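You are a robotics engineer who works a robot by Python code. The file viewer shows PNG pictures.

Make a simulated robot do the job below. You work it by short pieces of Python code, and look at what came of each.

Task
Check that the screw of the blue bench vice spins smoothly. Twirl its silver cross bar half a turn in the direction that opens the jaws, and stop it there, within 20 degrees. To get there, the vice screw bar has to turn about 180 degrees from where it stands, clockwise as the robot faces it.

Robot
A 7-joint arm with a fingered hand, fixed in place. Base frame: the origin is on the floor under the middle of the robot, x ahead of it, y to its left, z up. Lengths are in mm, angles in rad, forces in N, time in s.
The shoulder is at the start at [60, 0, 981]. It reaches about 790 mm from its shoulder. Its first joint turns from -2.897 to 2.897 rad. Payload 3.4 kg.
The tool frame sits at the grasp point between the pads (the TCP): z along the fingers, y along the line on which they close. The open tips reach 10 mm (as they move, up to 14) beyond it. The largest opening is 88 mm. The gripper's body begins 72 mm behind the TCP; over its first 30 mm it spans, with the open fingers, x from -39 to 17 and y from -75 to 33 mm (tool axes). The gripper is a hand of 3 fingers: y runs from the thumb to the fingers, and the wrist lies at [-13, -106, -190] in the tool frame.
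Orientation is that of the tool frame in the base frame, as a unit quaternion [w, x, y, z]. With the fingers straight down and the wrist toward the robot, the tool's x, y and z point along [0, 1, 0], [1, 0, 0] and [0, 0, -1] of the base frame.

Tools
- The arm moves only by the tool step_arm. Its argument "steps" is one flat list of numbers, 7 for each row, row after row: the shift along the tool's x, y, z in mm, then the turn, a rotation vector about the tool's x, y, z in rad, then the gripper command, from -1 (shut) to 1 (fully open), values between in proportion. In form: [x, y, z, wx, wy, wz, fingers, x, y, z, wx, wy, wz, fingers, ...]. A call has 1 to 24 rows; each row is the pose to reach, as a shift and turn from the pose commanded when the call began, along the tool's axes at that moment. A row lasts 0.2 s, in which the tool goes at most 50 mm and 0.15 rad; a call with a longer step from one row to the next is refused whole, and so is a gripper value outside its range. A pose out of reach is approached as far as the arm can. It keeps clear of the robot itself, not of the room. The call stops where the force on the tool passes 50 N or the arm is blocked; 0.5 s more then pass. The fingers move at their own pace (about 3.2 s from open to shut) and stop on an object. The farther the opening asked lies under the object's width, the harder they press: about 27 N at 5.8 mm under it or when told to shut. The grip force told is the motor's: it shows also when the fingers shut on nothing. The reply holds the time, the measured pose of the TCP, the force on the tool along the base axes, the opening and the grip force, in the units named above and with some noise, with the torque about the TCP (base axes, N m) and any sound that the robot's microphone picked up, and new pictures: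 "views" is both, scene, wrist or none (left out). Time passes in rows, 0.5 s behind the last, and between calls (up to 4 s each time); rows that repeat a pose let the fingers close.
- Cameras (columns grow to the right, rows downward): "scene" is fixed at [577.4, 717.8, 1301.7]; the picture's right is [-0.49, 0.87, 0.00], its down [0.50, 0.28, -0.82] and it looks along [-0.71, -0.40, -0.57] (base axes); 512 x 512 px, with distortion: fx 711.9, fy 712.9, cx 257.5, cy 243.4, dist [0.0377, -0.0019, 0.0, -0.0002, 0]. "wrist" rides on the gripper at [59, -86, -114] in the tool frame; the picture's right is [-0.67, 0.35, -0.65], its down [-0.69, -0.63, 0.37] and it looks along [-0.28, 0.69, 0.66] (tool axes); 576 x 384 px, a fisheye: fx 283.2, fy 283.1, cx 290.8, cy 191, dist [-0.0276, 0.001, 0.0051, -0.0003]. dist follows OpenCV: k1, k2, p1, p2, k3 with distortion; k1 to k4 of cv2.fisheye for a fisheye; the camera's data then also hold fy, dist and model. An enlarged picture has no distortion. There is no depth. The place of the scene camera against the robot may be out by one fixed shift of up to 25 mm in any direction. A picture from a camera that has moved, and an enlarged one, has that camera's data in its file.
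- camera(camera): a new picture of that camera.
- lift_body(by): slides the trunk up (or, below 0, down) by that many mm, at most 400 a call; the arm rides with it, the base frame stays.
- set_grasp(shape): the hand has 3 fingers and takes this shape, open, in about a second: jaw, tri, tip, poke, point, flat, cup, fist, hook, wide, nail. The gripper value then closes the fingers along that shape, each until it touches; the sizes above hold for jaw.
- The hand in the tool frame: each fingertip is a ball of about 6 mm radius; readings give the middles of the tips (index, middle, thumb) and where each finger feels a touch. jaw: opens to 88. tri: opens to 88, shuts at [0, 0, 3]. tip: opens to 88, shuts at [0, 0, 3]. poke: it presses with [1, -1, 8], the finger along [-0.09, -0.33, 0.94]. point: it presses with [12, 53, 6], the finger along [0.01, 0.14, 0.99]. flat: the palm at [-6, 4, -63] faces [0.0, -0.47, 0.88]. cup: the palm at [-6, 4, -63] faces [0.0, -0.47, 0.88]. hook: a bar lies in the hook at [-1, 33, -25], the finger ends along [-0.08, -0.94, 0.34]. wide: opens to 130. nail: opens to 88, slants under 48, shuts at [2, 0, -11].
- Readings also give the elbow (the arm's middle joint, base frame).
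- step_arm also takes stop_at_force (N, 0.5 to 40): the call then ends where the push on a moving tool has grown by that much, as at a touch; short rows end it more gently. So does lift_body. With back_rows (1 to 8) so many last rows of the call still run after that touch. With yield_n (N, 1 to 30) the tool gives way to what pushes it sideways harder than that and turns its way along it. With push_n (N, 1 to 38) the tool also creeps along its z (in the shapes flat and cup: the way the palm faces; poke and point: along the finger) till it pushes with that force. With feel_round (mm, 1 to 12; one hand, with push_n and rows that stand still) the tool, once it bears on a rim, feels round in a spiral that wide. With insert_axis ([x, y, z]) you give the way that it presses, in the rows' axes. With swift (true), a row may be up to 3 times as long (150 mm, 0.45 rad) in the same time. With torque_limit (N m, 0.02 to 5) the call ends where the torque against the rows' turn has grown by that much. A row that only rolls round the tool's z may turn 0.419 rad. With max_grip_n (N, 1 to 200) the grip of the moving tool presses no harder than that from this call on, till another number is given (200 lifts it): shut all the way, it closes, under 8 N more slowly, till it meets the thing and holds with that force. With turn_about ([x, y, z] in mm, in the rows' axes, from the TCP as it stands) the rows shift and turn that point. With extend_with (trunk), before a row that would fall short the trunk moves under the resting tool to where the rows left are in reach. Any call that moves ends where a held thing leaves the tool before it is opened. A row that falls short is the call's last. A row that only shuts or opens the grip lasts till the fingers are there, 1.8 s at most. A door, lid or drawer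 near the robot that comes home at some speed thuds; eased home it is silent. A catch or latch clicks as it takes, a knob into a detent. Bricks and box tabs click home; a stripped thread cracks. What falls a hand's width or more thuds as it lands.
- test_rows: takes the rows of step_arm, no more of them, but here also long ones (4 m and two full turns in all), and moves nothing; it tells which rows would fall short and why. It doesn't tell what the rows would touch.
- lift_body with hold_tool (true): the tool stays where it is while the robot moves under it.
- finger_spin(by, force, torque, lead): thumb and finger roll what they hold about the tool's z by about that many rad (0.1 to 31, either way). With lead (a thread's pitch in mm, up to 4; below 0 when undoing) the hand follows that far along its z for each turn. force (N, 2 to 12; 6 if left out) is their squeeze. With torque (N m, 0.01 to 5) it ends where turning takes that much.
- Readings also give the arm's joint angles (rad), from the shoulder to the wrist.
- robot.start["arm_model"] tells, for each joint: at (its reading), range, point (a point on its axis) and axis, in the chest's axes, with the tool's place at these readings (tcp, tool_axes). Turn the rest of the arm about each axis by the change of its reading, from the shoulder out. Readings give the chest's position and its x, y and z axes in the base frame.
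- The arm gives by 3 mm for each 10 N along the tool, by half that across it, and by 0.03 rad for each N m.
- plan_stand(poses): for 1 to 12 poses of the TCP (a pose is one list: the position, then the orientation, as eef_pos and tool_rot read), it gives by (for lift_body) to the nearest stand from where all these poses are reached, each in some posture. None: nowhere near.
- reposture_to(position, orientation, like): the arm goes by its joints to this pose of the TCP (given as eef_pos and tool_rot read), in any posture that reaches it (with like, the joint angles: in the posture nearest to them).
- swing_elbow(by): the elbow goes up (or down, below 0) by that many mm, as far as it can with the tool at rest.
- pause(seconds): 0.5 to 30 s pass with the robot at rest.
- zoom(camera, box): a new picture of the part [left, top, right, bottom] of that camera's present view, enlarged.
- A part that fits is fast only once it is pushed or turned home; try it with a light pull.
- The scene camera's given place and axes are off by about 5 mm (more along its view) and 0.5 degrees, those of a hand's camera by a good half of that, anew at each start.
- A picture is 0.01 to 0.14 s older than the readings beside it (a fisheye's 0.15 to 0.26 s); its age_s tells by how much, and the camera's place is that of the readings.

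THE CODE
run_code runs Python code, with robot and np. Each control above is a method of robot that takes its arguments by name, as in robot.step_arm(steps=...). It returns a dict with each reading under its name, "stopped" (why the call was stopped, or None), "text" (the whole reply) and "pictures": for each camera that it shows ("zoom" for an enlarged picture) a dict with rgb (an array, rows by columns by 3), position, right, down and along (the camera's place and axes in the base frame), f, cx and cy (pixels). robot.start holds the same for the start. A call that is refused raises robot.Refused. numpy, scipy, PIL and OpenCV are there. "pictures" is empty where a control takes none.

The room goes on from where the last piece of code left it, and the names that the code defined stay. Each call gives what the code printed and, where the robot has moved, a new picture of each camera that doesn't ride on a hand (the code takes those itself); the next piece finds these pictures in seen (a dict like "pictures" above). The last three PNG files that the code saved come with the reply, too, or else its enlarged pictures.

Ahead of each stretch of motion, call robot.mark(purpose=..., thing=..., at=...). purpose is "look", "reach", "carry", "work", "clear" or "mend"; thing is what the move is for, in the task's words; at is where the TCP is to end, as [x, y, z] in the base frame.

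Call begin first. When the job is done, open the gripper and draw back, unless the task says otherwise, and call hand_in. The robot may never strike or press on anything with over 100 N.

Request:
begin()

```text
The code runs in /workdir/runs/start0.
t: 0.0
eef_pos: [53.8, 401.8, 1048.5]
tool_rot: [0.002, 0.707, 0.707, 0.001]
force: [0.7, 0.1, -0.2]
ft_torque: [-0.02, 0.0, 0.01]
grip_width: 87.3
gripper_force: 0.2
shape: jaw
fingertips: [[4.4, 48.8, 2.2], [-8.9, 50.4, 3.9], [-0.4, -50.1, 1.2]]
joint angles: [-1.674, 0.223, 0.209, 1.426, -0.661, 1.696, 1.866]
elbow: [44.5, 88.0, 1226.6]
trunk travel left (down, up): [-454.0, 136.0]
chest position: [0.1, 2.1, 980.8]
chest axes: [[1.0, 0.0, 0.0011], [0.0, 1.0, -0.0012], [-0.0011, 0.0012, 1.0]]
at 0 s; pictures: scene
```

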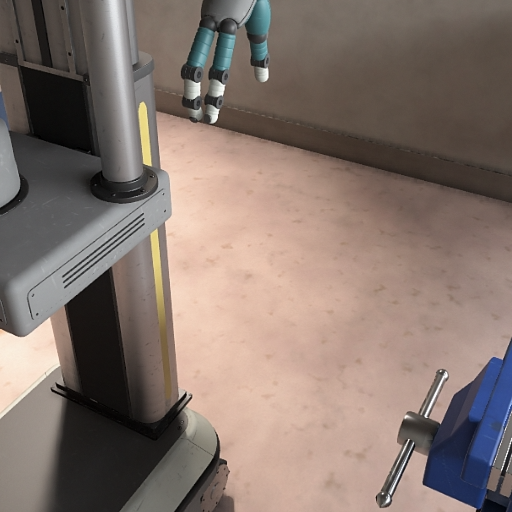

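```python
import numpy as np, cv2
from PIL import Image
s=robot.start
for k,v in s.items():
    if k not in('pictures',): print(k,v)
p=s['pictures']['scene']
print({k:v for k,v in p.items() if k!='rgb'})
w=robot.camera(camera='wrist')
pw=w['pictures']['wrist']
print({k:v for k,v in pw.items() if k!='rgb'})
Image.fromarray(pw['rgb']).save('w0.png')
z=robot.zoom(camera='scene',box=[352,352,512,512])
pz=z['pictures']['zoom']
print({k:v for k,v in pz.items() if k!='rgb'}, pz['rgb'].shape)
Image.fromarray(pz['rgb']).save('z0.png')
```

```text
stopped None
text t: 0.0
eef_pos: [53.8, 401.8, 1048.5]
tool_rot: [0.002, 0.707, 0.707, 0.001]
force: [0.7, 0.1, -0.2]
ft_torque: [-0.02, 0.0, 0.01]
grip_width: 87.3
gripper_force: 0.2
shape: jaw
fingertips: [[4.4, 48.8, 2.2], [-8.9, 50.4, 3.9], [-0.4, -50.1, 1.2]]
joint angles: [-1.674, 0.223, 0.209, 1.426, -0.661, 1.696, 1.866]
elbow: [44.5, 88.0, 1226.6]
trunk travel left (down, up): [-454.0, 136.0]
chest position: [0.1, 2.1, 980.8]
chest axes: [[1.0, 0.0, 0.0011], [0.0, 1.0, -0.0012], [-0.0011, 0.0012, 1.0]]
t 0.0
eef_pos [53.8, 401.8, 1048.5]
tool_rot [0.002, 0.707, 0.707, 0.001]
force [0.7, 0.1, -0.2]
ft_torque [-0.02, 0.0, 0.01]
grip_width 87.3
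gripper_force 0.2
shape jaw
fingertips [[4.4, 48.8, 2.2], [-8.9, 50.4, 3.9], [-0.4, -50.1, 1.2]]
joint angles [-1.674, 0.223, 0.209, 1.426, -0.661, 1.696, 1.866]
elbow [44.5, 88.0, 1226.6]
trunk travel left (down, up) [-454.0, 136.0]
chest position [0.1, 2.1, 980.8]
chest axes [[1.0, 0.0, 0.0011], [0.0, 1.0, -0.0012], [-0.0011, 0.0012, 1.0]]
arm_model {'at': [-1.67429, 0.2241, 0.21031, 1.42524, -0.66218, 1.69629, 1.86628], 'range': [[-2.86234, 2.86234], [-1.46608, 2.05949], [-2.56563, 2.56563], [0.03491, 2.56563], [-2.86234, 2.86234], [-2.00713, 2.00713], [-3.00197, 3.00197]], 'point': [[60.9, -1.0, -153.2], [61.0, -1.2, 0.3], [59.3, 16.0, 76.5], [44.8, 87.8, 246.8], [15.2, 185.0, 273.8], [-49.5, 385.5, 258.6], [-7.4, 385.6, 202.6]], 'axis': [[-0.0011, 0.0012, -1.0], [-0.9947, -0.1033, 0.0009], [-0.0219, 0.2198, 0.9753], [-0.9517, -0.3035, 0.047], [-0.3063, 0.9492, -0.0721], [-0.7645, -0.2904, -0.5755], [0.6011, 0.0013, -0.7992]], 'slides': [False, False, False, False, False, False, False], 'tcp': [56.2, 398.5, 68.7], 'tool_axes': [[-0.0002, 1.0, 0.0015], [1.0, 0.0002, -0.001], [-0.001, 0.0015, -1.0]]}
{'position': array([ 577.4,  717.8, 1301.7]), 'right': array([-0.4864,  0.8737,  0.    ]), 'down': array([ 0.5024,  0.2797, -0.8182]), 'along': array([-0.7148, -0.398 , -0.575 ]), 'f': 711.9, 'cx': 257.5, 'cy': 243.4, 'fy': 712.9, 'dist': array([ 0.0377, -0.0019,  0.    , -0.0002,  0.    ]), 'model': 'radial', 'age_s': 0.093}
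{'position': array([ -32.3,  460.4, 1161.9]), 'right': array([ 0.3475, -0.6698,  0.6562]), 'down': array([-0.6295, -0.6853, -0.3662]), 'along': array([ 0.695 , -0.2858, -0.6599]), 'f': 283.2, 'cx': 290.8, 'cy': 191.0, 'fy': 283.1, 'dist': array([-0.0276,  0.001 ,  0.0051, -0.0003]), 'model': 'fisheye', 'age_s': 0.208}
{'position': array([ 577.4,  717.8, 1301.7]), 'right': array([-0.4864,  0.8737,  0.    ]), 'down': array([ 0.5024,  0.2797, -0.8182]), 'along': array([-0.7148, -0.398 , -0.575 ]), 'f': 2290.2, 'cx': -302.4, 'cy': -346.6, 'age_s': 0.093} (512, 512, 3)
at 0 s; pictures: w0.png, z0.png
```

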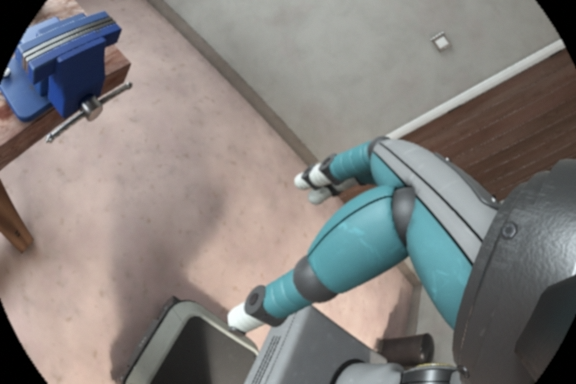

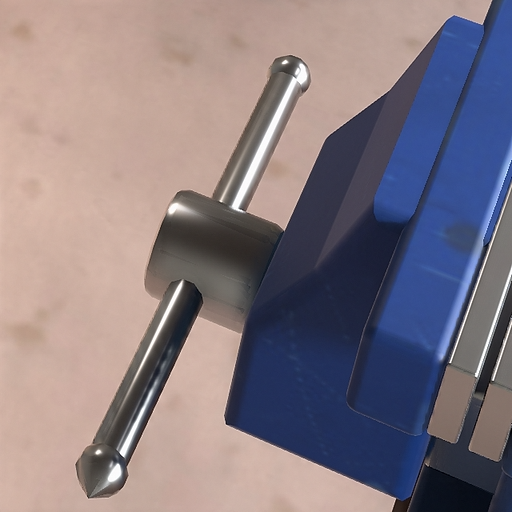

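```python
z2=robot.zoom(camera='wrist',box=[30,50,150,170])
pz2=z2['pictures']['zoom']
print({k:v for k,v in pz2.items() if k!='rgb'}, pz2['rgb'].shape)
Image.fromarray(pz2['rgb']).save('z1.png')
z3=robot.zoom(camera='wrist',box=[0,0,200,200])
pz3=z3['pictures']['zoom']
print({k:v for k,v in pz3.items() if k!='rgb'}, pz3['rgb'].shape)
Image.fromarray(pz3['rgb']).save('z2.png')
```

```text
{'position': array([ -32.3,  460.4, 1161.9]), 'right': array([ 0.3475, -0.6698,  0.6562]), 'down': array([-0.6295, -0.6853, -0.3662]), 'along': array([ 0.695 , -0.2858, -0.6599]), 'f': 540.8, 'cx': 872.3, 'cy': 545.9, 'age_s': 0.208} (576, 576, 3)
{'position': array([ -32.3,  460.4, 1161.9]), 'right': array([ 0.3475, -0.6698,  0.6562]), 'down': array([-0.6295, -0.6853, -0.3662]), 'along': array([ 0.695 , -0.2858, -0.6599]), 'f': 262.0, 'cx': 561.7, 'cy': 561.7, 'age_s': 0.208} (576, 576, 3)
at 0 s; pictures: z1.png, z2.png
```

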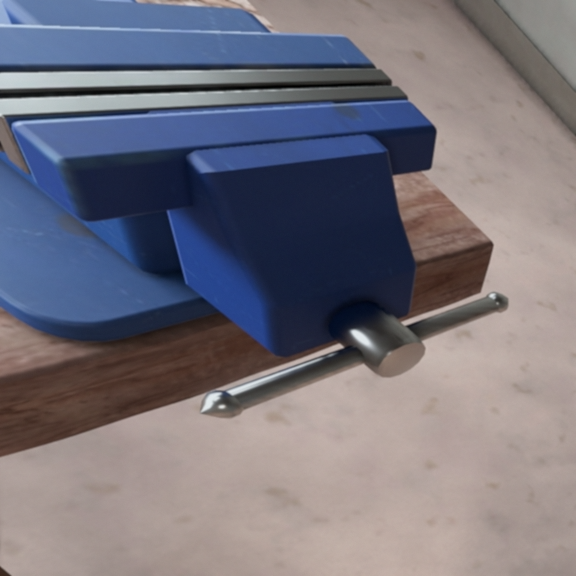

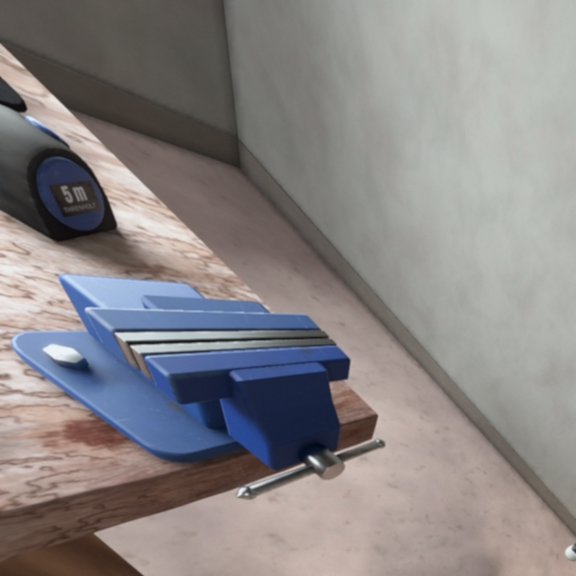

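```python
np.set_printoptions(precision=3,suppress=True)
def ray(p,u,v):
    d=p['along']+p['right']*(u-p['cx'])/p['f']+p['down']*(v-p['cy'])/p.get('fy',p['f'])
    return np.array(p['position'],float),d/np.linalg.norm(d)
def tri(*rs):
    A=np.zeros((3,3));b=np.zeros(3)
    for o,d in rs:
        M=np.eye(3)-np.outer(d,d);A+=M;b+=M@o
    x=np.linalg.solve(A,b)
    return x,[round(float(np.linalg.norm(np.cross(x-o,d))),1) for o,d in rs]
def proj(p,X):
    d=np.array(X)-p['position'];z=d@p['along']
    return np.array([p['cx']+p['f']*(d@p['right'])/z,p['cy']+p['f']*(d@p['down'])/z])
for a in [(101,469),(289,75)]:
    for b in [(219,404),(498,302)]:
        print(a,b,tri(ray(pz,*a),ray(pz2,*b)))
print('hub',tri(ray(pz,205,248),ray(pz2,388,345)))
print('lower corner',tri(ray(pz,227,424),ray(pz2,280,355)))
print('jaw corner',tri(ray(pz,350,408),ray(pz2,80,219)))
```

```text
(101, 469) (219, 404) (array([130.087, 651.92 , 718.568]), [40.8, 40.8])
(101, 469) (498, 302) (array([232.885, 636.578, 820.673]), [1.1, 1.1])
(289, 75) (219, 404) (array([ 79.262, 637.747, 818.776]), [0.5, 0.5])
(289, 75) (498, 302) (array([171.555, 625.829, 893.405]), [27.1, 27.1])
hub (array([156.349, 636.083, 821.568]), [1.6, 1.6])
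lower corner (array([146.489, 666.229, 759.43 ]), [16.6, 16.6])
jaw corner (array([131.207, 711.582, 793.692]), [38.5, 38.5])
at 0 s; pictures: none, as the robot has not moved
```

```python
for n,a,b in [('front low +x',(227,424),(410,316)),('slope start +x',(243,335),(414,263)),('slope start -x',(328,138),(268,305)),
              ('top +x',(378,220),(386,150)),('top -x',(450,17),(197,170)),('jaw low +x',(350,408),(432,168)),('jaw up +x',(368,325),(436,128))]:
    print(n,tri(ray(pz,*a),ray(pz2,*b)))
za=robot.zoom(camera='scene',box=[380,385,466,471])['pictures']['zoom']
Image.fromarray(za['rgb']).save('za.png')
zb=robot.zoom(camera='wrist',box=[60,75,124,139])['pictures']['zoom']
Image.fromarray(zb['rgb']).save('zb.png')
zc=robot.zoom(camera='scene',box=[150,0,290,140])['pictures']['zoom']
Image.fromarray(zc['rgb']).save('zc.png')
```

```text
front low +x (array([191.839, 656.796, 802.56 ]), [1.4, 1.4])
slope start +x (array([195.121, 658.784, 843.   ]), [0.9, 0.9])
slope start -x (array([120.594, 658.5  , 842.364]), [1.3, 1.3])
top +x (array([195.112, 681.476, 897.071]), [0.4, 0.4])
top -x (array([119.277, 680.819, 896.749]), [1.7, 1.7])
jaw low +x (array([229.334, 688.213, 873.608]), [0.9, 0.9])
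jaw up +x (array([227.964, 687.62 , 900.052]), [0.6, 0.6])
at 0 s; pictures: za.png, zb.png, zc.png
```

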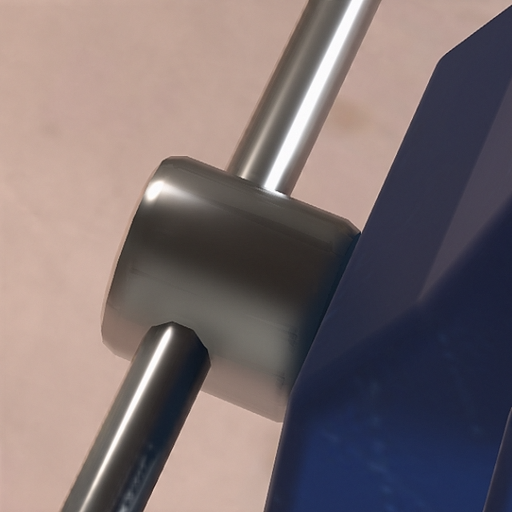

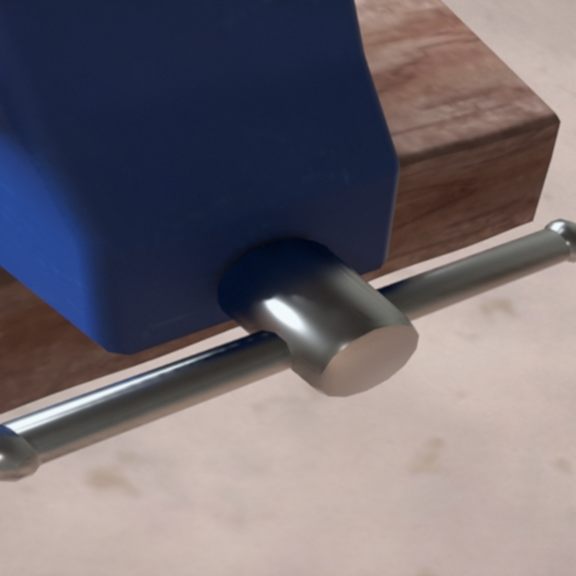

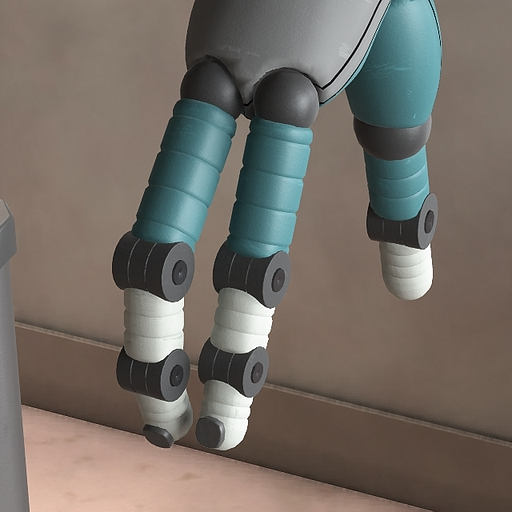

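```python
from scipy.spatial.transform import Rotation as Rot
def Rq(q): return Rot.from_quat([q[1],q[2],q[3],q[0]]).as_matrix()
def qR(R):
    q=Rot.from_matrix(R).as_quat(); return [float(q[3]),float(q[0]),float(q[1]),float(q[2])]
R0=Rq(s['tool_rot']);P0=np.array(s['eef_pos'])
im=zc['rgb'].copy()
for t in s['fingertips']:
    X=P0+R0@np.array(t);uv=proj(zc,X);d=(X-zc['position'])@zc['along'];print(X,uv,d,zc['f']/d)
    cv2.circle(im,tuple(int(round(a)) for a in uv),int(6*zc['f']/d),(255,0,0),1)
Image.fromarray(im).save('zc.png')
zd=robot.zoom(camera='wrist',box=[200,150,400,350])['pictures']['zoom']
im=zd['rgb'].copy()
for t in s['fingertips']:
    X=P0+R0@np.array(t);uv=proj(zd,X);d=(X-zd['position'])@zd['along'];print(X,uv,d,zd['f']/d)
    cv2.circle(im,tuple(int(round(a)) for a in uv),int(6*zd['f']/d),(255,0,0),1)
Image.fromarray(im).save('zd.png')
```

```text
[ 102.609  406.197 1046.501] [216.367 388.391] 610.138153693847 4.273458370394473
[ 104.216  392.895 1044.826] [165.265 385.998] 615.2464757146672 4.23797632805821
[   3.706  401.398 1047.088] [402.852 244.469] 682.4066394659213 3.820888967376776
[ 102.609  406.197 1046.501] [285.669  88.749] 185.40478663457046 3.6681900847601363
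[ 104.216  392.895 1044.826] [314.543 120.358] 191.42850900862567 3.5527623524945025
[   3.706  401.398 1047.088] [123.563 454.756] 117.6510245702174 5.780655140781179
at 0 s; pictures: zc.png, zd.png
```

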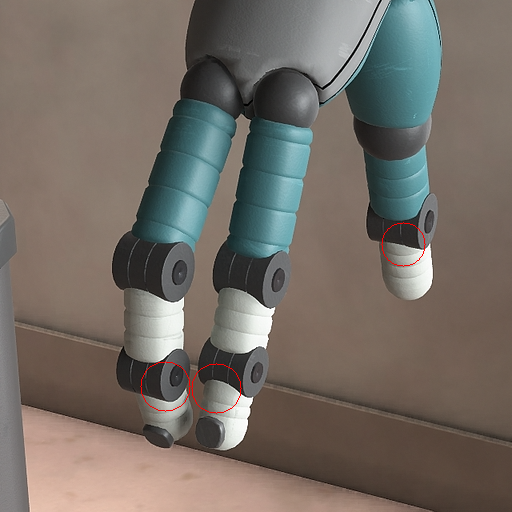

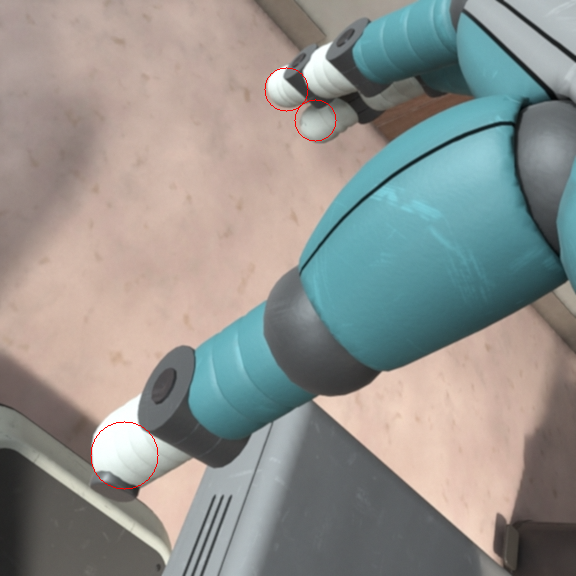

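```python
def shifted(p,sh):
    q=dict(p);q['position']=np.array(p['position'])+sh;return q
for k in (-20,-10,0,10,20):
    # keep the fingertips' picture fixed: shift along the ray to them
    dray=(P0-zc['position']);dray/=np.linalg.norm(dray)
    sh=-1.0*zc['right']-8.3*zc['down']+k*dray
    q=shifted(pz,sh)
    print(k,sh,tri(ray(q,101,469),ray(pz2,498,302)),tri(ray(q,289,75),ray(pz2,219,404)))
sh=-1.0*zc['right']-8.3*zc['down']
q=shifted(zc,sh)
for n,uv in [('tip',(224,424)),('dip',(234,370)),('pip',(260,275)),('mcp',(287,99))]:
    o,d=ray(q,*uv);ot=R0.T@(o-P0);dt=R0.T@d
    print(n,[ot+dt*(x-ot[0])/dt[0] for x in (4,7,10)])
for n,uv,uw in [('dip',(256,377),(300,61)),('pip',(283,278),(348,40))]:
    X,e=tri(ray(q,*uv),ray(zd,*uw));print(n,R0.T@(X-P0),e)
```

```text
-20 [12.137  6.353 14.442] (array([233.984, 638.957, 818.719]), [2.5, 2.5]) (array([ 78.433, 639.915, 819.006]), [1.8, 1.8])
-10 [ 4.227  1.579 10.616] (array([231.197, 636.176, 822.61 ]), [1.7, 1.7]) (array([ 77.55 , 637.111, 822.651]), [0.9, 0.9])
0 [-3.684 -3.195  6.791] (array([228.409, 633.395, 826.501]), [0.9, 0.9]) (array([ 76.668, 634.308, 826.297]), [0.1, 0.1])
10 [-11.594  -7.969   2.966] (array([225.621, 630.614, 830.391]), [0.1, 0.1]) (array([ 75.786, 631.505, 829.942]), [1.0, 1.0])
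20 [-19.504 -12.743  -0.86 ] (array([222.834, 627.833, 834.282]), [0.7, 0.7]) (array([ 74.904, 628.702, 833.588]), [1.9, 1.9])
tip [array([ 4.   , 46.808,  3.133]), array([ 7.   , 51.421,  0.59 ]), array([10.   , 56.033, -1.952])]
dip [array([ 4.   , 41.686, -8.495]), array([  7.   ,  46.348, -10.924]), array([ 10.   ,  51.01 , -13.353])]
pip [array([  4.   ,  29.132, -27.41 ]), array([  7.   ,  33.917, -29.655]), array([ 10.   ,  38.701, -31.9  ])]
mcp [array([  4.   ,  15.482, -64.827]), array([  7.   ,  20.399, -66.708]), array([ 10.   ,  25.316, -68.589])]
dip [ 11.271  44.998 -10.242] [0.9, 0.9]
pip [ 13.297  35.523 -31.517] [1.1, 1.1]
at 0 s; pictures: none, as the robot has not moved
```

```python
C=np.array([152.,633.,828.])
tilt=np.radians(20)
# tool axes in base: x up, finger along +y
Rw=np.array([[0,0,1],[np.cos(tilt),np.sin(tilt),0],[-np.sin(tilt),np.cos(tilt),0]]).T
print(np.linalg.det(Rw),Rw@np.array([0,np.sin(tilt),np.cos(tilt)]))
tip_t=np.array([12,52,0.])
def tcp_for(tip): return np.array(tip)-Rw@tip_t
def rows_from(Pc,Rc,poses,g=1.0):
    out=[]
    for P,R in poses:
        out+=list(Rc.T@(P-Pc))+list(Rot.from_matrix(Rc.T@R).as_rotvec())+[g]
    return [float(x) for x in out]
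def arc(phi,r=55,dy=8):  # phi=0 at the left (-x) end, growing clockwise seen along +y
    return C+np.array([-r*np.cos(phi),dy,r*np.sin(phi)])
pre=arc(np.radians(-25),dy=-60)
poses=[(tcp_for(pre),Rw)]+[(tcp_for(arc(np.radians(a))),Rw) for a in (-25,0,45,90,135,170)]+[(tcp_for(arc(np.radians(160),dy=-100)),Rw)]
for P,R in poses: print(P)
print(robot.test_rows(steps=rows_from(P0,R0,poses))['text'])
print(robot.plan_stand(poses=[[float(x) for x in P]+qR(R) for P,R in poses])['text'])
am=s['arm_model']
def fk(q):
    R=np.eye(3);t=np.zeros(3);pts=[]
    for i in range(7):
        p=np.array(am['point'][i]);a=np.array(am['axis'][i]);a=a/np.linalg.norm(a)
        pts.append(R@p+t)
        Ri=Rot.from_rotvec(a*(q[i]-am['at'][i])).as_matrix()
        t=R@(p-Ri@p)+t;R=R@Ri
    ch=np.array(s['chest position'])
    return R@np.array(am['tcp'])+t+ch,R@np.array(am['tool_axes']).T,np.array(pts)+ch
from scipy.optimize import least_squares
def ik(P,R,q0):
    def f(q):
        p,r,_=fk(q);return np.r_[p-P,300*Rot.from_matrix(R.T@r).as_rotvec(),2*(q-q0)]
    rg=np.array(am['range']);return least_squares(f,q0,bounds=(rg[:,0],rg[:,1])).x
q=np.array(am['at'])
rv=Rot.from_matrix(R0.T@Rw).as_rotvec();print(rv,np.linalg.norm(rv))
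for u in np.linspace(0.1,1,10):
    q=ik(P0+u*(poses[0][0]-P0),R0@Rot.from_rotvec(rv*u).as_matrix(),q)
    print(round(u,1),q)
for P,R in poses:
    q=ik(P,R,q);print(q,fk(q)[0]-P,fk(q)[2][[3,5]].round().tolist())
```

```text
1.0 [0. 1. 0.]
[ 53.289 555.215 792.756]
[ 53.289 623.215 792.756]
[ 48.136 623.215 816.   ]
[ 64.245 623.215 854.891]
[103.136 623.215 871.   ]
[142.027 623.215 854.891]
[157.3   623.215 825.551]
[154.819 515.215 834.811]
would fall short: row 1, 2, 3, 4, 5, 6, 7, 8 (row 1: joint 7 at its end (1 is at the shoulder); short by 151.0 mm and 0.82 rad; another posture of the arm reaches the last pose; with extend_with the robot looks for a place from which the rows are in reach)
fingertips at the last pose, as now bent (base frame): [[201.0, 532.0, 840.0], [201.0, 533.0, 826.0], [108.0, 497.0, 835.0]]
by: 0.0
[ 0.277  1.556 -0.271] 1.6030567388912615
0.1 [-1.668  0.164  0.209  1.591 -0.677  1.471  1.998]
0.2 [-1.661  0.113  0.201  1.757 -0.727  1.236  2.143]
0.3 [-1.658  0.089  0.19   1.908 -0.838  1.007  2.336]
0.4 [-1.664  0.1    0.171  2.039 -1.049  0.804  2.619]
0.5 [-2.359  0.184 -0.579  2.137 -1.302  0.571  3.002]
0.6 [-2.862  0.768 -1.277  2.119 -0.867  0.016  3.002]
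0.7 [-2.862  0.972 -1.207  2.207  0.307 -0.301  2.112]
0.8 [-2.778  1.168 -1.091  2.156  0.475 -0.514  2.204]
0.9 [-2.703  1.371 -0.998  2.042  0.692 -0.679  2.246]
1.0 [-2.616  1.551 -0.924  1.866  0.919 -0.822  2.223]
[-2.616  1.551 -0.924  1.866  0.919 -0.822  2.223] [ 0. -0.  0.] [[-151.0, 155.0, 966.0], [19.0, 341.0, 780.0]]
[-2.447  1.605 -0.981  1.554  0.95  -0.699  2.096] [ 0.002 -0.011  0.005] [[-120.0, 189.0, 954.0], [19.0, 409.0, 780.0]]
[-2.478  1.546 -1.004  1.606  0.906 -0.676  2.111] [-0.001  0.002 -0.002] [[-126.0, 184.0, 970.0], [14.0, 409.0, 803.0]]
[-2.471  1.442 -1.045  1.69   0.75  -0.675  2.19 ] [-0.003  0.003 -0.004] [[-124.0, 186.0, 998.0], [30.0, 409.0, 842.0]]
[-2.389  1.396 -1.061  1.721  0.591 -0.727  2.288] [-0.004  0.002 -0.002] [[-108.0, 200.0, 1010.0], [69.0, 409.0, 858.0]]
[-2.279  1.445 -1.047  1.683  0.534 -0.794  2.351] [-0.003 -0.001  0.   ] [[-86.0, 218.0, 997.0], [107.0, 409.0, 842.0]]
[-2.216  1.524 -1.017  1.617  0.575 -0.83   2.346] [-0.001 -0.002  0.002] [[-72.0, 227.0, 976.0], [123.0, 409.0, 813.0]]
[-2.417  1.432 -0.974  2.108  0.55  -1.088  2.473] [ 0.002  0.012 -0.005] [[-115.0, 195.0, 998.0], [120.0, 301.0, 822.0]]
at 0 s; pictures: scene
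```

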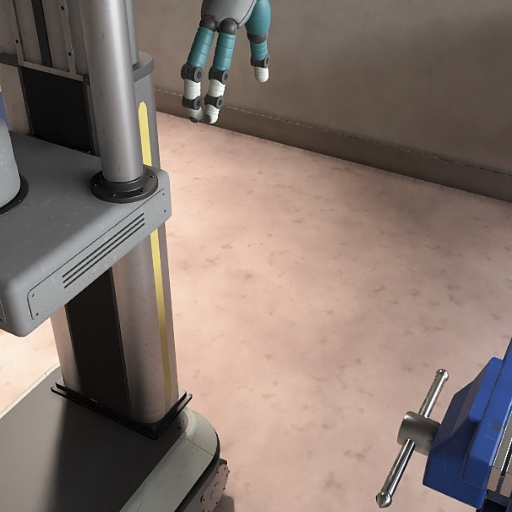

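```python
Rw0=Rw.copy()
rg=np.array(am['range'])
for pitch in (0,15):
  for roll in range(-180,180,30):
    Rw=Rot.from_rotvec([-np.radians(pitch),0,0]).as_matrix()@Rot.from_rotvec([0,np.radians(roll),0]).as_matrix()@Rw0
    poses=[(tcp_for(pre),Rw)]+[(tcp_for(arc(np.radians(a))),Rw) for a in (-25,0,45,90,135,170)]+[(tcp_for(arc(np.radians(160),dy=-90)),Rw)]
    q=np.array(am['at']);Q=[q]
    rv=Rot.from_matrix(R0.T@Rw).as_rotvec()
    for u in np.linspace(0.1,1,10):
        q=ik(P0+u*(poses[0][0]-P0),R0@Rot.from_rotvec(rv*u).as_matrix(),np.clip(q,rg[:,0]+1e-6,rg[:,1]-1e-6));Q.append(q)
    for P,R in poses:
        q=ik(P,R,np.clip(q,rg[:,0]+1e-6,rg[:,1]-1e-6));Q.append(q)
    Q=np.array(Q)
    print(pitch,roll,'rot',round(np.linalg.norm(rv),2),'travel',np.abs(np.diff(Q,axis=0)).sum().round(2),'margin',min((Q-rg[:,0]).min(),(rg[:,1]-Q).min()).round(2),Q[13])
    print('    ',robot.test_rows(steps=rows_from(P0,R0,poses))['text'].split('\n')[0][:170])
```

```text
0 -180 rot 2.89 travel 12.0 margin 0.0 [-2.211  1.791 -1.367  1.625 -2.862  1.331  2.95 ]
     would fall short: row 1, 2, 3, 4, 5, 6, 7, 8 (row 1: the arm would meet the robot's body; short by 69.0 mm and 0.681 rad; another posture of the arm reaches the last pose
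0 -150 rot 2.53 travel 11.74 margin 0.0 [-2.052  1.568 -0.996  1.525 -2.862  1.421  3.002]
     would fall short: row 1, 2, 3, 4, 5, 6, 7, 8 (row 1: the arm would meet the robot's body; short by 71.0 mm and 0.576 rad; another posture of the arm reaches the last pose
0 -120 rot 2.2 travel 11.39 margin 0.0 [-1.863  1.413 -0.543  1.439 -2.862  1.454  3.002]
     would fall short: row 1, 2, 3, 4, 5, 6, 7, 8 (row 1: joint 5, 7 at its end (1 is at the shoulder); short by 59.0 mm and 0.401 rad; another posture of the arm reaches the 
0 -90 rot 1.9 travel 11.92 margin 0.0 [-1.656  1.304 -0.057  1.416 -2.862  1.432  3.002]
     would fall short: row 1, 2, 3, 4, 5, 6, 7, 8 (row 1: joint 5, 7 at its end (1 is at the shoulder); short by 78.0 mm and 0.454 rad; another posture of the arm reaches the 
0 -60 rot 1.69 travel 13.28 margin 0.0 [-1.375  1.238  0.474  1.472 -2.862  1.359  3.002]
     would fall short: row 1, 2, 3, 4, 5, 6, 7, 8 (row 1: joint 5, 7 at its end (1 is at the shoulder); short by 88.0 mm and 0.454 rad; another posture of the arm reaches the 
0 -30 rot 1.58 travel 13.47 margin 0.0 [-1.017  1.318  1.014  1.574 -2.862  1.233  3.002]
     would fall short: row 1, 2, 3, 4, 5, 6, 7, 8 (row 1: joint 5, 7 at its end (1 is at the shoulder); short by 88.0 mm and 0.436 rad; another posture of the arm reaches the 
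0 0 rot 1.6 travel 17.56 margin 0.0 [-2.478  1.546 -1.004  1.606  0.906 -0.676  2.111]
     would fall short: row 1, 2, 3, 4, 5, 6, 7, 8 (row 1: joint 7 at its end (1 is at the shoulder); short by 151.0 mm and 0.82 rad; another posture of the arm reaches the las
0 30 rot 1.75 travel 15.1 margin 0.0 [-2.549  1.494 -1.112  1.691  0.555 -0.516  2.931]
     would fall short: row 1, 2, 3, 4, 5, 6, 7, 8 (row 1: joint 7 at its end (1 is at the shoulder); short by 133.0 mm and 0.855 rad; another posture of the arm reaches the la
0 60 rot 2.0 travel 13.89 margin 0.0 [-2.171  0.968 -0.644  1.756  0.267 -0.663  2.982]
     would fall short: row 1 (row 1: the arm would meet the robot's body; short by 88.0 mm and 0.681 rad; another posture of the arm reaches the last pose; with extend_with th
0 90 rot 2.31 travel 11.84 margin 0.27 [-0.97   0.913  0.695  1.784  0.069 -0.675  2.543]
     every row is in reach
0 120 rot 2.66 travel 13.39 margin 0.13 [-1.301  0.768  0.158  1.766  2.722  0.701  0.681]
     every row is in reach
0 150 rot 3.02 travel 11.79 margin 0.31 [-1.071  0.874  0.327  1.708  2.45   0.806  1.22 ]
     every row is in reach
15 -180 rot 2.93 travel 13.86 margin 0.0 [-2.237  1.869 -1.405  1.61  -2.862  1.26   3.002]
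     would fall short: row 1, 2, 3, 4, 5, 6, 7, 8 (row 1: joint 5 at its end (1 is at the shoulder); short by 79.0 mm and 0.785 rad; another posture of the arm reaches the las
15 -150 rot 2.52 travel 12.59 margin 0.0 [-2.185  1.534 -1.011  1.624 -2.862  1.23   3.002]
     would fall short: row 1, 2, 3, 4, 5, 6, 7, 8 (row 1: joint 5 at its end (1 is at the shoulder); short by 83.0 mm and 0.681 rad; another posture of the arm reaches the las
15 -120 rot 2.13 travel 11.3 margin 0.0 [-1.997  1.232 -0.581  1.645 -2.862  1.193  3.002]
     would fall short: row 1, 2, 3, 4, 5, 6, 7, 8 (row 1: the arm would meet the robot's body; short by 76.0 mm and 0.489 rad; another posture of the arm reaches the last pose
15 -90 rot 1.78 travel 10.88 margin 0.0 [-1.649  1.045 -0.05   1.667 -2.862  1.156  3.002]
     would fall short: row 1, 2, 3, 4, 5, 6, 7, 8 (row 1: joint 5, 7 at its end (1 is at the shoulder); short by 67.0 mm and 0.367 rad; another posture of the arm reaches the 
15 -60 rot 1.51 travel 12.19 margin 0.0 [-1.22   1.068  0.537  1.683 -2.862  1.132  3.002]
     would fall short: row 1, 2, 3, 4, 5, 6, 7, 8 (row 1: joint 5, 7 at its end (1 is at the shoulder); short by 59.0 mm and 0.279 rad; another posture of the arm reaches the 
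15 -30 rot 1.35 travel 12.79 margin 0.0 [-0.894  1.296  1.031  1.692 -2.862  1.126  3.002]
     would fall short: row 1, 2, 3, 4, 5, 6, 7, 8 (row 1: joint 5, 7 at its end (1 is at the shoulder); short by 52.0 mm and 0.244 rad; another posture of the arm reaches the 
15 0 rot 1.35 travel 14.23 margin 0.0 [-2.627  1.653 -1.287  1.709  0.123 -0.362  2.967]
     would fall short: row 1, 2, 3, 4, 5, 6, 7, 8 (row 1: joint 5, 7 at its end (1 is at the shoulder); short by 45.0 mm and 0.227 rad; another posture of the arm reaches the 
15 30 rot 1.52 travel 13.35 margin 0.0 [-2.457  1.19  -1.019  1.7    0.064 -0.323  2.99 ]
     would fall short: row 1, 2, 3, 4, 5, 6, 7, 8 (row 1: joint 7 at its end (1 is at the shoulder); short by 106.0 mm and 0.593 rad; another posture of the arm reaches the la
15 60 rot 1.8 travel 11.7 margin 0.0 [-2.089  0.822 -0.58   1.682  0.052 -0.269  2.991]
     would fall short: row 1, 2, 3, 4, 5 (row 1: the arm would meet the robot's body; short by 65.0 mm and 0.454 rad; another posture of the arm reaches the last pose; with ex
15 90 rot 2.15 travel 10.5 margin 0.17 [-1.368  0.698  0.224  1.66   0.236 -0.222  2.773]
     every row is in reach
15 120 rot 2.54 travel 15.47 margin 0.31 [-1.329  0.7    0.145  1.639  2.34   0.295  1.134]
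     every row is in reach
15 150 rot 2.94 travel 12.44 margin 0.31 [-1.141  0.768  0.272  1.627  2.177  0.466  1.653]
     every row is in reach
at 0 s; pictures: scene
```

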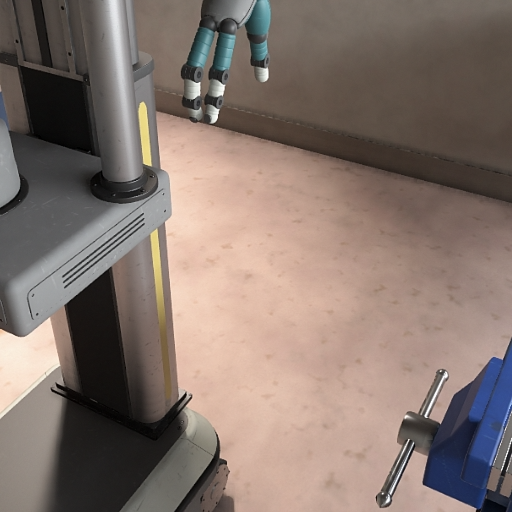

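```python
q0=np.array(am['at'])
def ik_near(P,R,qs,qref):
    def f(q):
        p,r,_=fk(q);return np.r_[p-P,300*Rot.from_matrix(R.T@r).as_rotvec(),2*(q-qref)*np.array([2,2,2,1,1,1,1])]
    return least_squares(f,qs,bounds=(rg[:,0],rg[:,1])).x
for pitch in (0,10):
  for roll in range(-90,100,15):
    Rw=Rot.from_rotvec([-np.radians(pitch),0,0]).as_matrix()@Rot.from_rotvec([0,np.radians(roll),0]).as_matrix()@Rw0
    poses=[(tcp_for(pre),Rw)]+[(tcp_for(arc(np.radians(a))),Rw) for a in (-25,0,45,90,135,170)]+[(tcp_for(arc(np.radians(160),dy=-90)),Rw)]
    q1=ik_near(*poses[0],np.array([-1.6,0.8,0.1,1.8,-0.2,-0.8,1.5]),q0)
    q=q1;Q=[]
    for P,R in poses:
        q=ik(P,R,q);Q.append(q)
    Q=np.array(Q)
    path=np.array([fk(q0+u*(q1-q0))[0]+fk(q0+u*(q1-q0))[1]@tip_t for u in np.linspace(0,1,21)])
    print(pitch,roll,q1,'travel',np.abs(q1-q0).sum().round(2),np.abs(np.diff(Q,axis=0)).sum().round(2),'J6',Q[:,5].min().round(2),Q[:,5].max().round(2),'ymax',path[path[:,1].argmax()].round())
```

```text
0 -90 [-1.458  1.289 -0.079  1.686 -0.107 -1.709  0.097] travel 7.56 3.36 J6 -1.74 -1.42 ymax [ 20. 668. 800.]
0 -75 [-1.506  1.297 -0.061  1.69   0.014 -1.7    0.332] travel 7.38 3.3 J6 -1.72 -1.41 ymax [  8. 668. 798.]
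0 -60 [-1.553  1.285 -0.042  1.706  0.128 -1.671  0.564] travel 7.18 3.3 J6 -1.69 -1.38 ymax [ -4. 666. 796.]
0 -45 [-1.595  1.254 -0.023  1.734  0.23  -1.624  0.793] travel 6.94 3.3 J6 -1.64 -1.33 ymax [ -3. 661. 793.]
0 -30 [-1.631  1.205 -0.005  1.772  0.314 -1.559  1.018] travel 6.67 3.31 J6 -1.56 -1.26 ymax [-12. 654. 793.]
0 -15 [-1.655  1.142  0.013  1.817  0.376 -1.48   1.241] travel 6.37 3.32 J6 -1.48 -1.18 ymax [-20. 646. 794.]
0 0 [-1.666  1.068  0.029  1.867  0.413 -1.389  1.464] travel 6.04 3.34 J6 -1.39 -1.08 ymax [-25. 636. 796.]
0 15 [-1.662  0.988  0.043  1.917  0.422 -1.291  1.691] travel 5.68 3.37 J6 -1.29 -0.97 ymax [ -9. 626. 797.]
0 30 [-1.643  0.907  0.057  1.964  0.399 -1.188  1.927] travel 5.41 3.4 J6 -1.19 -0.86 ymax [ -7. 616. 800.]
0 45 [-1.606  0.831  0.071  2.007  0.341 -1.087  2.179] travel 5.49 3.41 J6 -1.09 -0.75 ymax [ -0. 606. 803.]
0 60 [-1.552  0.764  0.087  2.04   0.245 -0.995  2.453] travel 5.59 3.44 J6 -1.0 -0.65 ymax [ 26. 597. 803.]
0 75 [-1.481  0.714  0.107  2.063  0.11  -0.923  2.753] travel 5.7 3.49 J6 -0.92 -0.57 ymax [ 39. 590. 804.]
0 90 [-1.296  0.696  0.239  2.072 -0.052 -0.876  3.002] travel 5.84 3.91 J6 -0.88 -0.5 ymax [ 53. 585. 805.]
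10 -90 [-1.467  1.126 -0.093  1.852 -0.132 -1.539  0.104] travel 7.37 3.33 J6 -1.55 -1.24 ymax [ 25. 642. 796.]
10 -75 [-1.519  1.133 -0.077  1.86  -0.001 -1.533  0.329] travel 7.21 3.26 J6 -1.54 -1.23 ymax [ 11. 642. 794.]
10 -60 [-1.569  1.122 -0.059  1.874  0.123 -1.501  0.551] travel 7.02 3.25 J6 -1.5 -1.19 ymax [  8. 640. 791.]
10 -45 [-1.613  1.092 -0.04   1.892  0.235 -1.445  0.768] travel 6.78 3.28 J6 -1.45 -1.13 ymax [ -3. 636. 791.]
10 -30 [-1.649  1.046 -0.021  1.913  0.33  -1.369  0.979] travel 6.51 3.33 J6 -1.37 -1.05 ymax [-13. 630. 792.]
10 -15 [-1.673  0.988 -0.004  1.936  0.404 -1.276  1.187] travel 6.21 3.37 J6 -1.28 -0.96 ymax [ -5. 624. 793.]
10 0 [-1.684  0.92   0.012  1.96   0.455 -1.169  1.394] travel 5.89 3.43 J6 -1.17 -0.85 ymax [-10. 616. 797.]
10 15 [-1.68   0.848  0.024  1.982  0.48  -1.054  1.606] travel 5.52 3.5 J6 -1.05 -0.73 ymax [-11. 608. 802.]
10 30 [-1.662  0.777  0.035  2.002  0.473 -0.933  1.833] travel 5.11 3.63 J6 -0.93 -0.6 ymax [  9. 601. 804.]
10 45 [-1.629  0.711  0.046  2.017  0.426 -0.814  2.083] travel 5.1 3.85 J6 -0.81 -0.48 ymax [ 16. 593. 808.]
10 60 [-1.576  0.655  0.062  2.027  0.33  -0.707  2.37 ] travel 5.18 4.04 J6 -0.71 -0.36 ymax [ 42. 586. 808.]
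10 75 [-1.5    0.615  0.091  2.032  0.176 -0.622  2.701] travel 5.28 4.11 J6 -0.62 -0.27 ymax [ 54. 579. 809.]
10 90 [-1.325  0.6    0.219  2.029 -0.    -0.571  3.002] travel 5.4 4.22 J6 -0.57 -0.21 ymax [ 77. 576. 808.]
at 0 s; pictures: none, as the robot has not moved
```

```python
for zt in (770,790,805):
    o=[]
    for pp,uv in [(pz2,(492,243)),(pz2,(0,376)),(pz3,(0,514))]:
        a,d=ray(pp,*uv);o.append((a+d*(zt-a[2])/d[2]).round())
    print(zt,o)
Rw=Rot.from_rotvec([-np.radians(3),0,0]).as_matrix()@Rot.from_rotvec([0,np.radians(35),0]).as_matrix()@Rw0
pre=arc(np.radians(-22),dy=-80)
q1=ik_near(tcp_for(pre),Rw,np.array([-1.6,0.8,0.1,1.8,-0.2,-0.8,1.5]),q0)
print(pre,tcp_for(pre),q1,qR(Rw))
for u in np.linspace(0,1,16):
    p,r,pts=fk(q0+u*(q1-q0))
    a=tcp_for(pre)-P0;a/=np.linalg.norm(a)
    print(round(u,2),p.round(),(p+r@tip_t).round(),'off line',np.linalg.norm(np.cross(p-P0,a)).round(),'cam',(p+r@np.array([59,-86,-114])).round(),pts[3].round(),pts[5].round())
```

```text
770 [array([311., 704., 770.]), array([ 49., 707., 770.]), array([-20., 710., 770.])]
790 [array([294., 691., 790.]), array([ 45., 695., 790.]), array([-20., 697., 790.])]
805 [array([281., 682., 805.]), array([ 42., 685., 805.]), array([-21., 688., 805.])]
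[101.005 553.    807.397] [ 54.095 536.192 826.5  ] [-1.644  0.801  0.059  2.08   0.404 -1.123  2.002] [0.7130297436921076, -0.5276142556696989, -0.3850456219358712, -0.2548561375609682]
0.0 [  56.  401. 1050.] [ 108.  413. 1049.] off line 3.0 cam [ -30.  459. 1164.] [  45.   90. 1228.] [ -49.  388. 1239.]
0.07 [  36.  428. 1011.] [  87.  444. 1006.] off line 18.0 cam [ -41.  475. 1137.] [  44.   99. 1224.] [ -47.  398. 1210.]
0.13 [ 14. 452. 976.] [ 63. 471. 966.] off line 40.0 cam [ -51.  487. 1112.] [  44.  109. 1220.] [ -44.  406. 1181.]
0.2 [ -9. 472. 944.] [ 38. 494. 930.] off line 63.0 cam [ -58.  496. 1089.] [  44.  118. 1216.] [ -41.  412. 1151.]
0.27 [-31. 490. 917.] [ 13. 513. 899.] off line 85.0 cam [ -63.  503. 1067.] [  43.  127. 1211.] [ -37.  415. 1121.]
0.33 [-50. 505. 894.] [ -8. 530. 873.] off line 105.0 cam [ -64.  508. 1048.] [  43.  136. 1206.] [ -33.  417. 1092.]
0.4 [-66. 520. 875.] [-25. 546. 852.] off line 120.0 cam [ -63.  511. 1030.] [  43.  144. 1200.] [ -29.  416. 1063.]
0.47 [-76. 533. 861.] [-37. 560. 835.] off line 131.0 cam [ -57.  511. 1013.] [  43.  153. 1195.] [ -24.  413. 1035.]
0.53 [-79. 545. 849.] [-42. 572. 822.] off line 135.0 cam [-48. 509. 996.] [  43.  161. 1188.] [ -19.  408. 1007.]
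0.6 [-76. 555. 841.] [-39. 582. 813.] off line 133.0 cam [-37. 505. 981.] [  43.  169. 1182.] [-14. 401. 981.]
0.67 [-67. 563. 834.] [-29. 589. 806.] off line 124.0 cam [-23. 497. 966.] [  43.  177. 1175.] [ -9. 392. 955.]
0.73 [-51. 568. 829.] [-12. 593. 801.] off line 108.0 cam [ -7. 485. 952.] [  43.  184. 1168.] [ -3. 381. 930.]
0.8 [-29. 568. 825.] [ 11. 592. 799.] off line 87.0 cam [ 10. 470. 938.] [  43.  191. 1161.] [  2. 369. 907.]
0.87 [ -3. 563. 823.] [ 39. 585. 799.] off line 61.0 cam [ 26. 451. 926.] [  43.  198. 1154.] [  7. 355. 886.]
0.93 [ 25. 552. 824.] [ 70. 572. 802.] off line 32.0 cam [ 41. 429. 915.] [  44.  204. 1146.] [ 13. 339. 866.]
1.0 [ 54. 536. 827.] [101. 553. 807.] off line 0.0 cam [ 54. 404. 906.] [  44.  211. 1138.] [ 19. 322. 847.]
at 0 s; pictures: none, as the robot has not moved
```

```python
robot.mark(purpose='reach',thing='silver cross bar of the blue bench vice',at=[float(x) for x in tcp_for(arc(np.radians(-22)))])
r=robot.set_grasp(shape='point');print(r['text'])
zc=robot.zoom(camera='scene',box=[150,0,290,140])['pictures']['zoom']
Image.fromarray(zc['rgb']).save('zc.png')
Image.fromarray(robot.camera(camera='wrist')['pictures']['wrist']['rgb']).save('w1.png')
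```

```text
t: 1.6
eef_pos: [53.6, 401.3, 1048.7]
tool_rot: [0.002, 0.707, 0.707, 0.001]
force: [-0.1, 0.6, 0.6]
ft_torque: [-0.02, 0.02, 0.01]
grip_width: 0.0
gripper_force: 0.1
shape: point
fingertips: [[11.4, 55.2, -1.3], [-7.5, -6.6, -43.5], [16.0, 27.9, -21.6]]
joint angles: [-1.676, 0.223, 0.211, 1.426, -0.663, 1.698, 1.866]
elbow: [43.2, 87.0, 1230.7]
trunk travel left (down, up): [-454.0, 136.0]
chest position: [0.1, 2.1, 980.8]
chest axes: [[1.0, 0.0, 0.0011], [0.0, 1.0, -0.0012], [-0.0011, 0.0012, 1.0]]
at 2 s; pictures: scene, zc.png, w1.png
```

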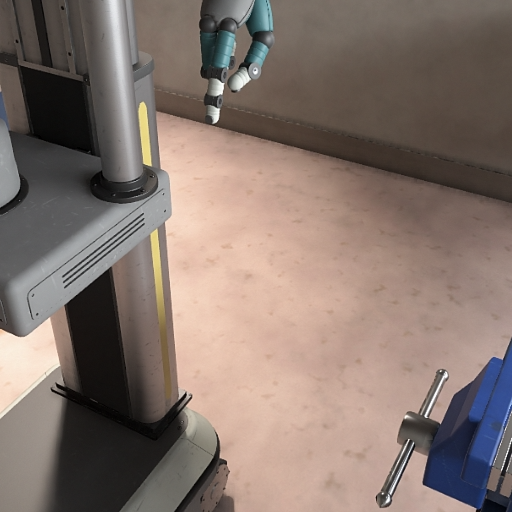

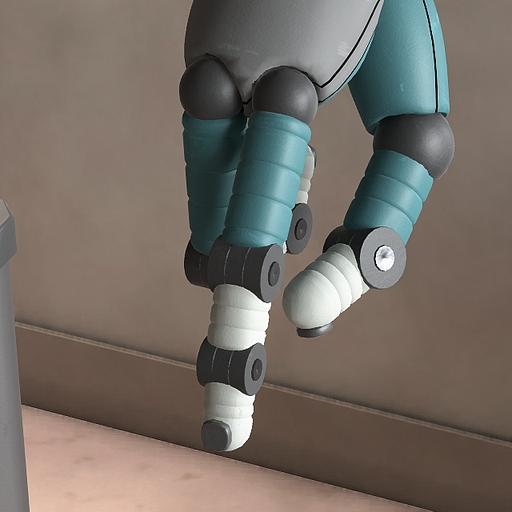

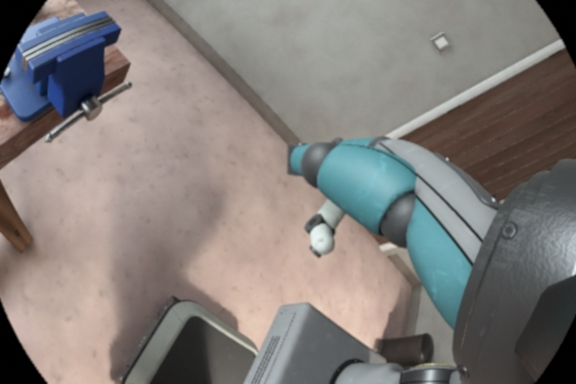

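```python
tip_t=np.array([11.4,55.2,-1.3])
tilt=np.radians(23)
Rw0=np.array([[0,0,1],[np.cos(tilt),np.sin(tilt),0],[-np.sin(tilt),np.cos(tilt),0]]).T
Rw=Rot.from_rotvec([0,np.radians(35),0]).as_matrix()@Rw0
pre=arc(np.radians(-22),dy=-65)
q1=ik_near(tcp_for(pre),Rw,np.array([-1.6,0.8,0.1,1.8,-0.2,-0.8,1.5]),q0)
path=np.array([fk(q0+u*(q1-q0))[0]+fk(q0+u*(q1-q0))[1]@tip_t for u in np.linspace(0,1,31)])
dmin=np.linalg.norm(path-np.array([70,633,828]),axis=1).min()
print(q1,path[:,1].max(),dmin)
assert dmin>40 and path[:,1].max()<620
robot.mark(purpose='reach',thing='silver cross bar of the blue bench vice',at=[float(x) for x in tcp_for(pre)])
r=robot.reposture_to(position=[float(x) for x in tcp_for(pre)],orientation=qR(Rw),like=[float(x) for x in q1]);print(r['text'])
pw2=robot.camera(camera='wrist')['pictures']['wrist']
Image.fromarray(pw2['rgb']).save('w2.png')
```

```text
[-1.609  0.874  0.067  2.017  0.309 -1.204  2.04 ] 608.8968325260695 49.28936573145339
t: 5.2
eef_pos: [52.0, 549.1, 826.5]
tool_rot: [0.739, -0.49, -0.385, -0.255]
force: [-0.5, 0.5, -0.1]
ft_torque: [0.0, 0.0, 0.02]
grip_width: 80.8
gripper_force: 0.0
shape: point
fingertips: [[11.6, 51.8, -0.5], [-7.3, -5.7, -48.0], [14.0, 25.7, -23.6]]
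joint angles: [-1.571, 0.876, 0.103, 2.014, 0.295, -1.208, 2.018]
elbow: [56.3, 222.2, 1121.7]
trunk travel left (down, up): [-454.0, 136.0]
chest position: [0.2, 2.3, 981.3]
chest axes: [[1.0, 0.0, 0.001], [0.0, 1.0, -0.0014], [-0.001, 0.0014, 1.0]]
at 5 s; pictures: scene, w2.png
```

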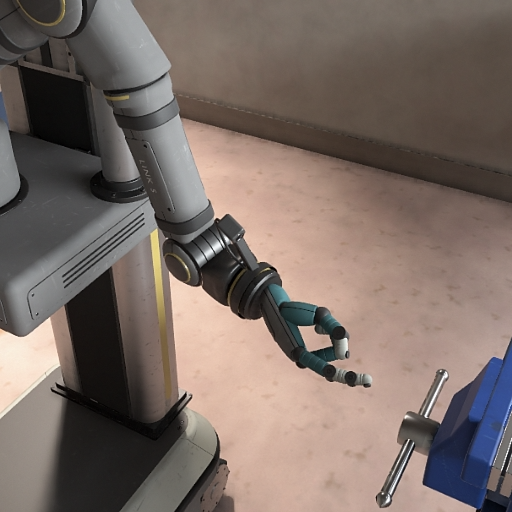

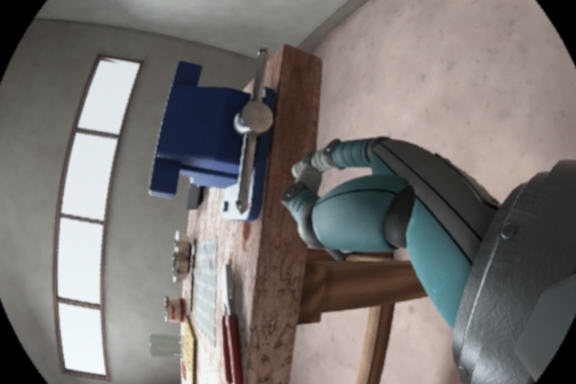

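```python
r1=r
ze=robot.zoom(camera='wrist',box=[150,35,340,225])['pictures']['zoom']
Image.fromarray(ze['rgb']).save('ze.png')
print({k:v for k,v in ze.items() if k!='rgb'})
zf=robot.zoom(camera='scene',box=[320,320,512,512])['pictures']['zoom']
im=zf['rgb'].copy()
P1=np.array(r1['eef_pos']);R1=Rq(r1['tool_rot'])
for t in r1['fingertips']:
    X=P1+R1@np.array(t);q=shifted(zf,sh);uv=proj(q,X);d=(X-q['position'])@q['along'];print(X,uv,q['f']/d)
    cv2.circle(im,tuple(int(round(a)) for a in uv),int(6*q['f']/d),(255,0,0),1)
Image.fromarray(im).save('zf.png')
for X in ([228.4,633.4,826.5],[76.7,634.3,826.3]): print(proj(ze,X))
```

```text
{'position': array([ 56.4, 410.5, 894.6]), 'right': array([ 0.089, -0.469, -0.878]), 'down': array([-0.985,  0.09 , -0.148]), 'along': array([ 0.149,  0.878, -0.454]), 'f': 694.7, 'cx': 436.9, 'cy': 483.4, 'age_s': 0.211}
[ 97.897 568.817 808.535] [122.838 156.075] 2.78232372849416
[ 58.84  502.667 812.828] [ 2.139 23.114] 2.5869580009620923
[ 86.954 537.377 819.136] [56.583 86.162] 2.725714170892102
[355.984 100.006]
[306.746 514.315]
at 5 s; pictures: ze.png, zf.png
```

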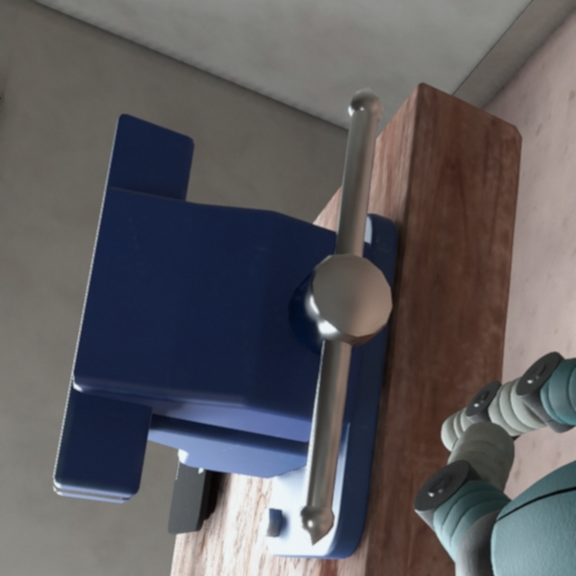

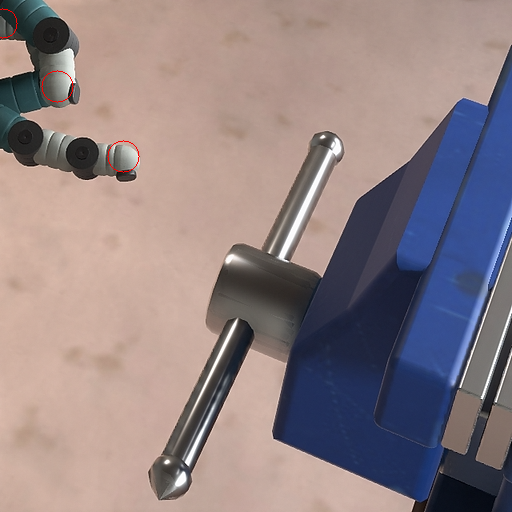

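```python
sh2=sh-0.7*zf['right']-0.5*zf['down']
qf=shifted(zf,sh2)
A,e=tri(ray(qf,170,476),ray(ze,365,108));print('+x',A,e,tri(ray(qf,170,476),ray(ze,365,108),ray(pz2,498,302)),tri(ray(ze,365,108),ray(pz2,498,302)))
B,e=tri(ray(qf,326,148),ray(ze,317,520));print('-x',B,e,tri(ray(qf,326,148),ray(ze,317,520),ray(pz2,219,404)),tri(ray(ze,317,520),ray(pz2,219,404)))
print((A+B)/2,A-B)
print('hub face',tri(ray(qf,222,290),ray(ze,352,299)))
print('slope +x',tri(ray(qf,288,364),ray(ze,274,211)))
print('slope -x',tri(ray(qf,357,201),ray(ze,246,405)))
print('top +x',tri(ray(qf,400,266),ray(ze,112,188)))
print('top -x',tri(ray(qf,459,100),ray(ze,75,382)))
for zt in (780,790,800):
    print(zt,[ (lambda a,d:(a+d*(zt-a[2])/d[2]).round())(*ray(ze,*uv)) for uv in [(421,83),(368,570)]])
print('bench corner',tri(ray(pz2,492,243),ray(ze,421,83)))
zg=robot.zoom(camera='scene',box=[426,426,512,512])['pictures']['zoom']
Image.fromarray(zg['rgb']).save('gap0.png')
```

```text
+x [225.783 632.791 823.261] [0.5, 0.5] (array([227.551, 633.167, 824.586]), [1.0, 2.0, 2.1]) (array([229.902, 634.957, 822.644]), [1.7, 1.7])
-x [ 74.647 632.954 823.544] [0.7, 0.7] (array([ 75.805, 633.872, 824.416]), [1.0, 1.7, 1.8]) (array([ 76.602, 636.146, 822.395]), [1.3, 1.3])
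[150.215 632.873 823.403] [151.137  -0.163  -0.283]
hub face (array([150.036, 622.881, 822.501]), [0.8, 0.8])
slope +x (array([187.898, 653.754, 845.883]), [0.4, 0.4])
slope -x (array([114.229, 652.957, 846.349]), [0.9, 0.9])
top +x (array([187.724, 676.952, 900.174]), [0.9, 0.9])
top -x (array([114.723, 675.109, 900.886]), [0.4, 0.4])
780 [array([291., 686., 780.]), array([ 61., 689., 780.])]
790 [array([271., 662., 790.]), array([ 61., 665., 790.])]
800 [array([250., 638., 800.]), array([ 61., 640., 800.])]
bench corner (array([306.67 , 702.011, 773.507]), [1.4, 1.4])
at 5 s; pictures: gap0.png
```

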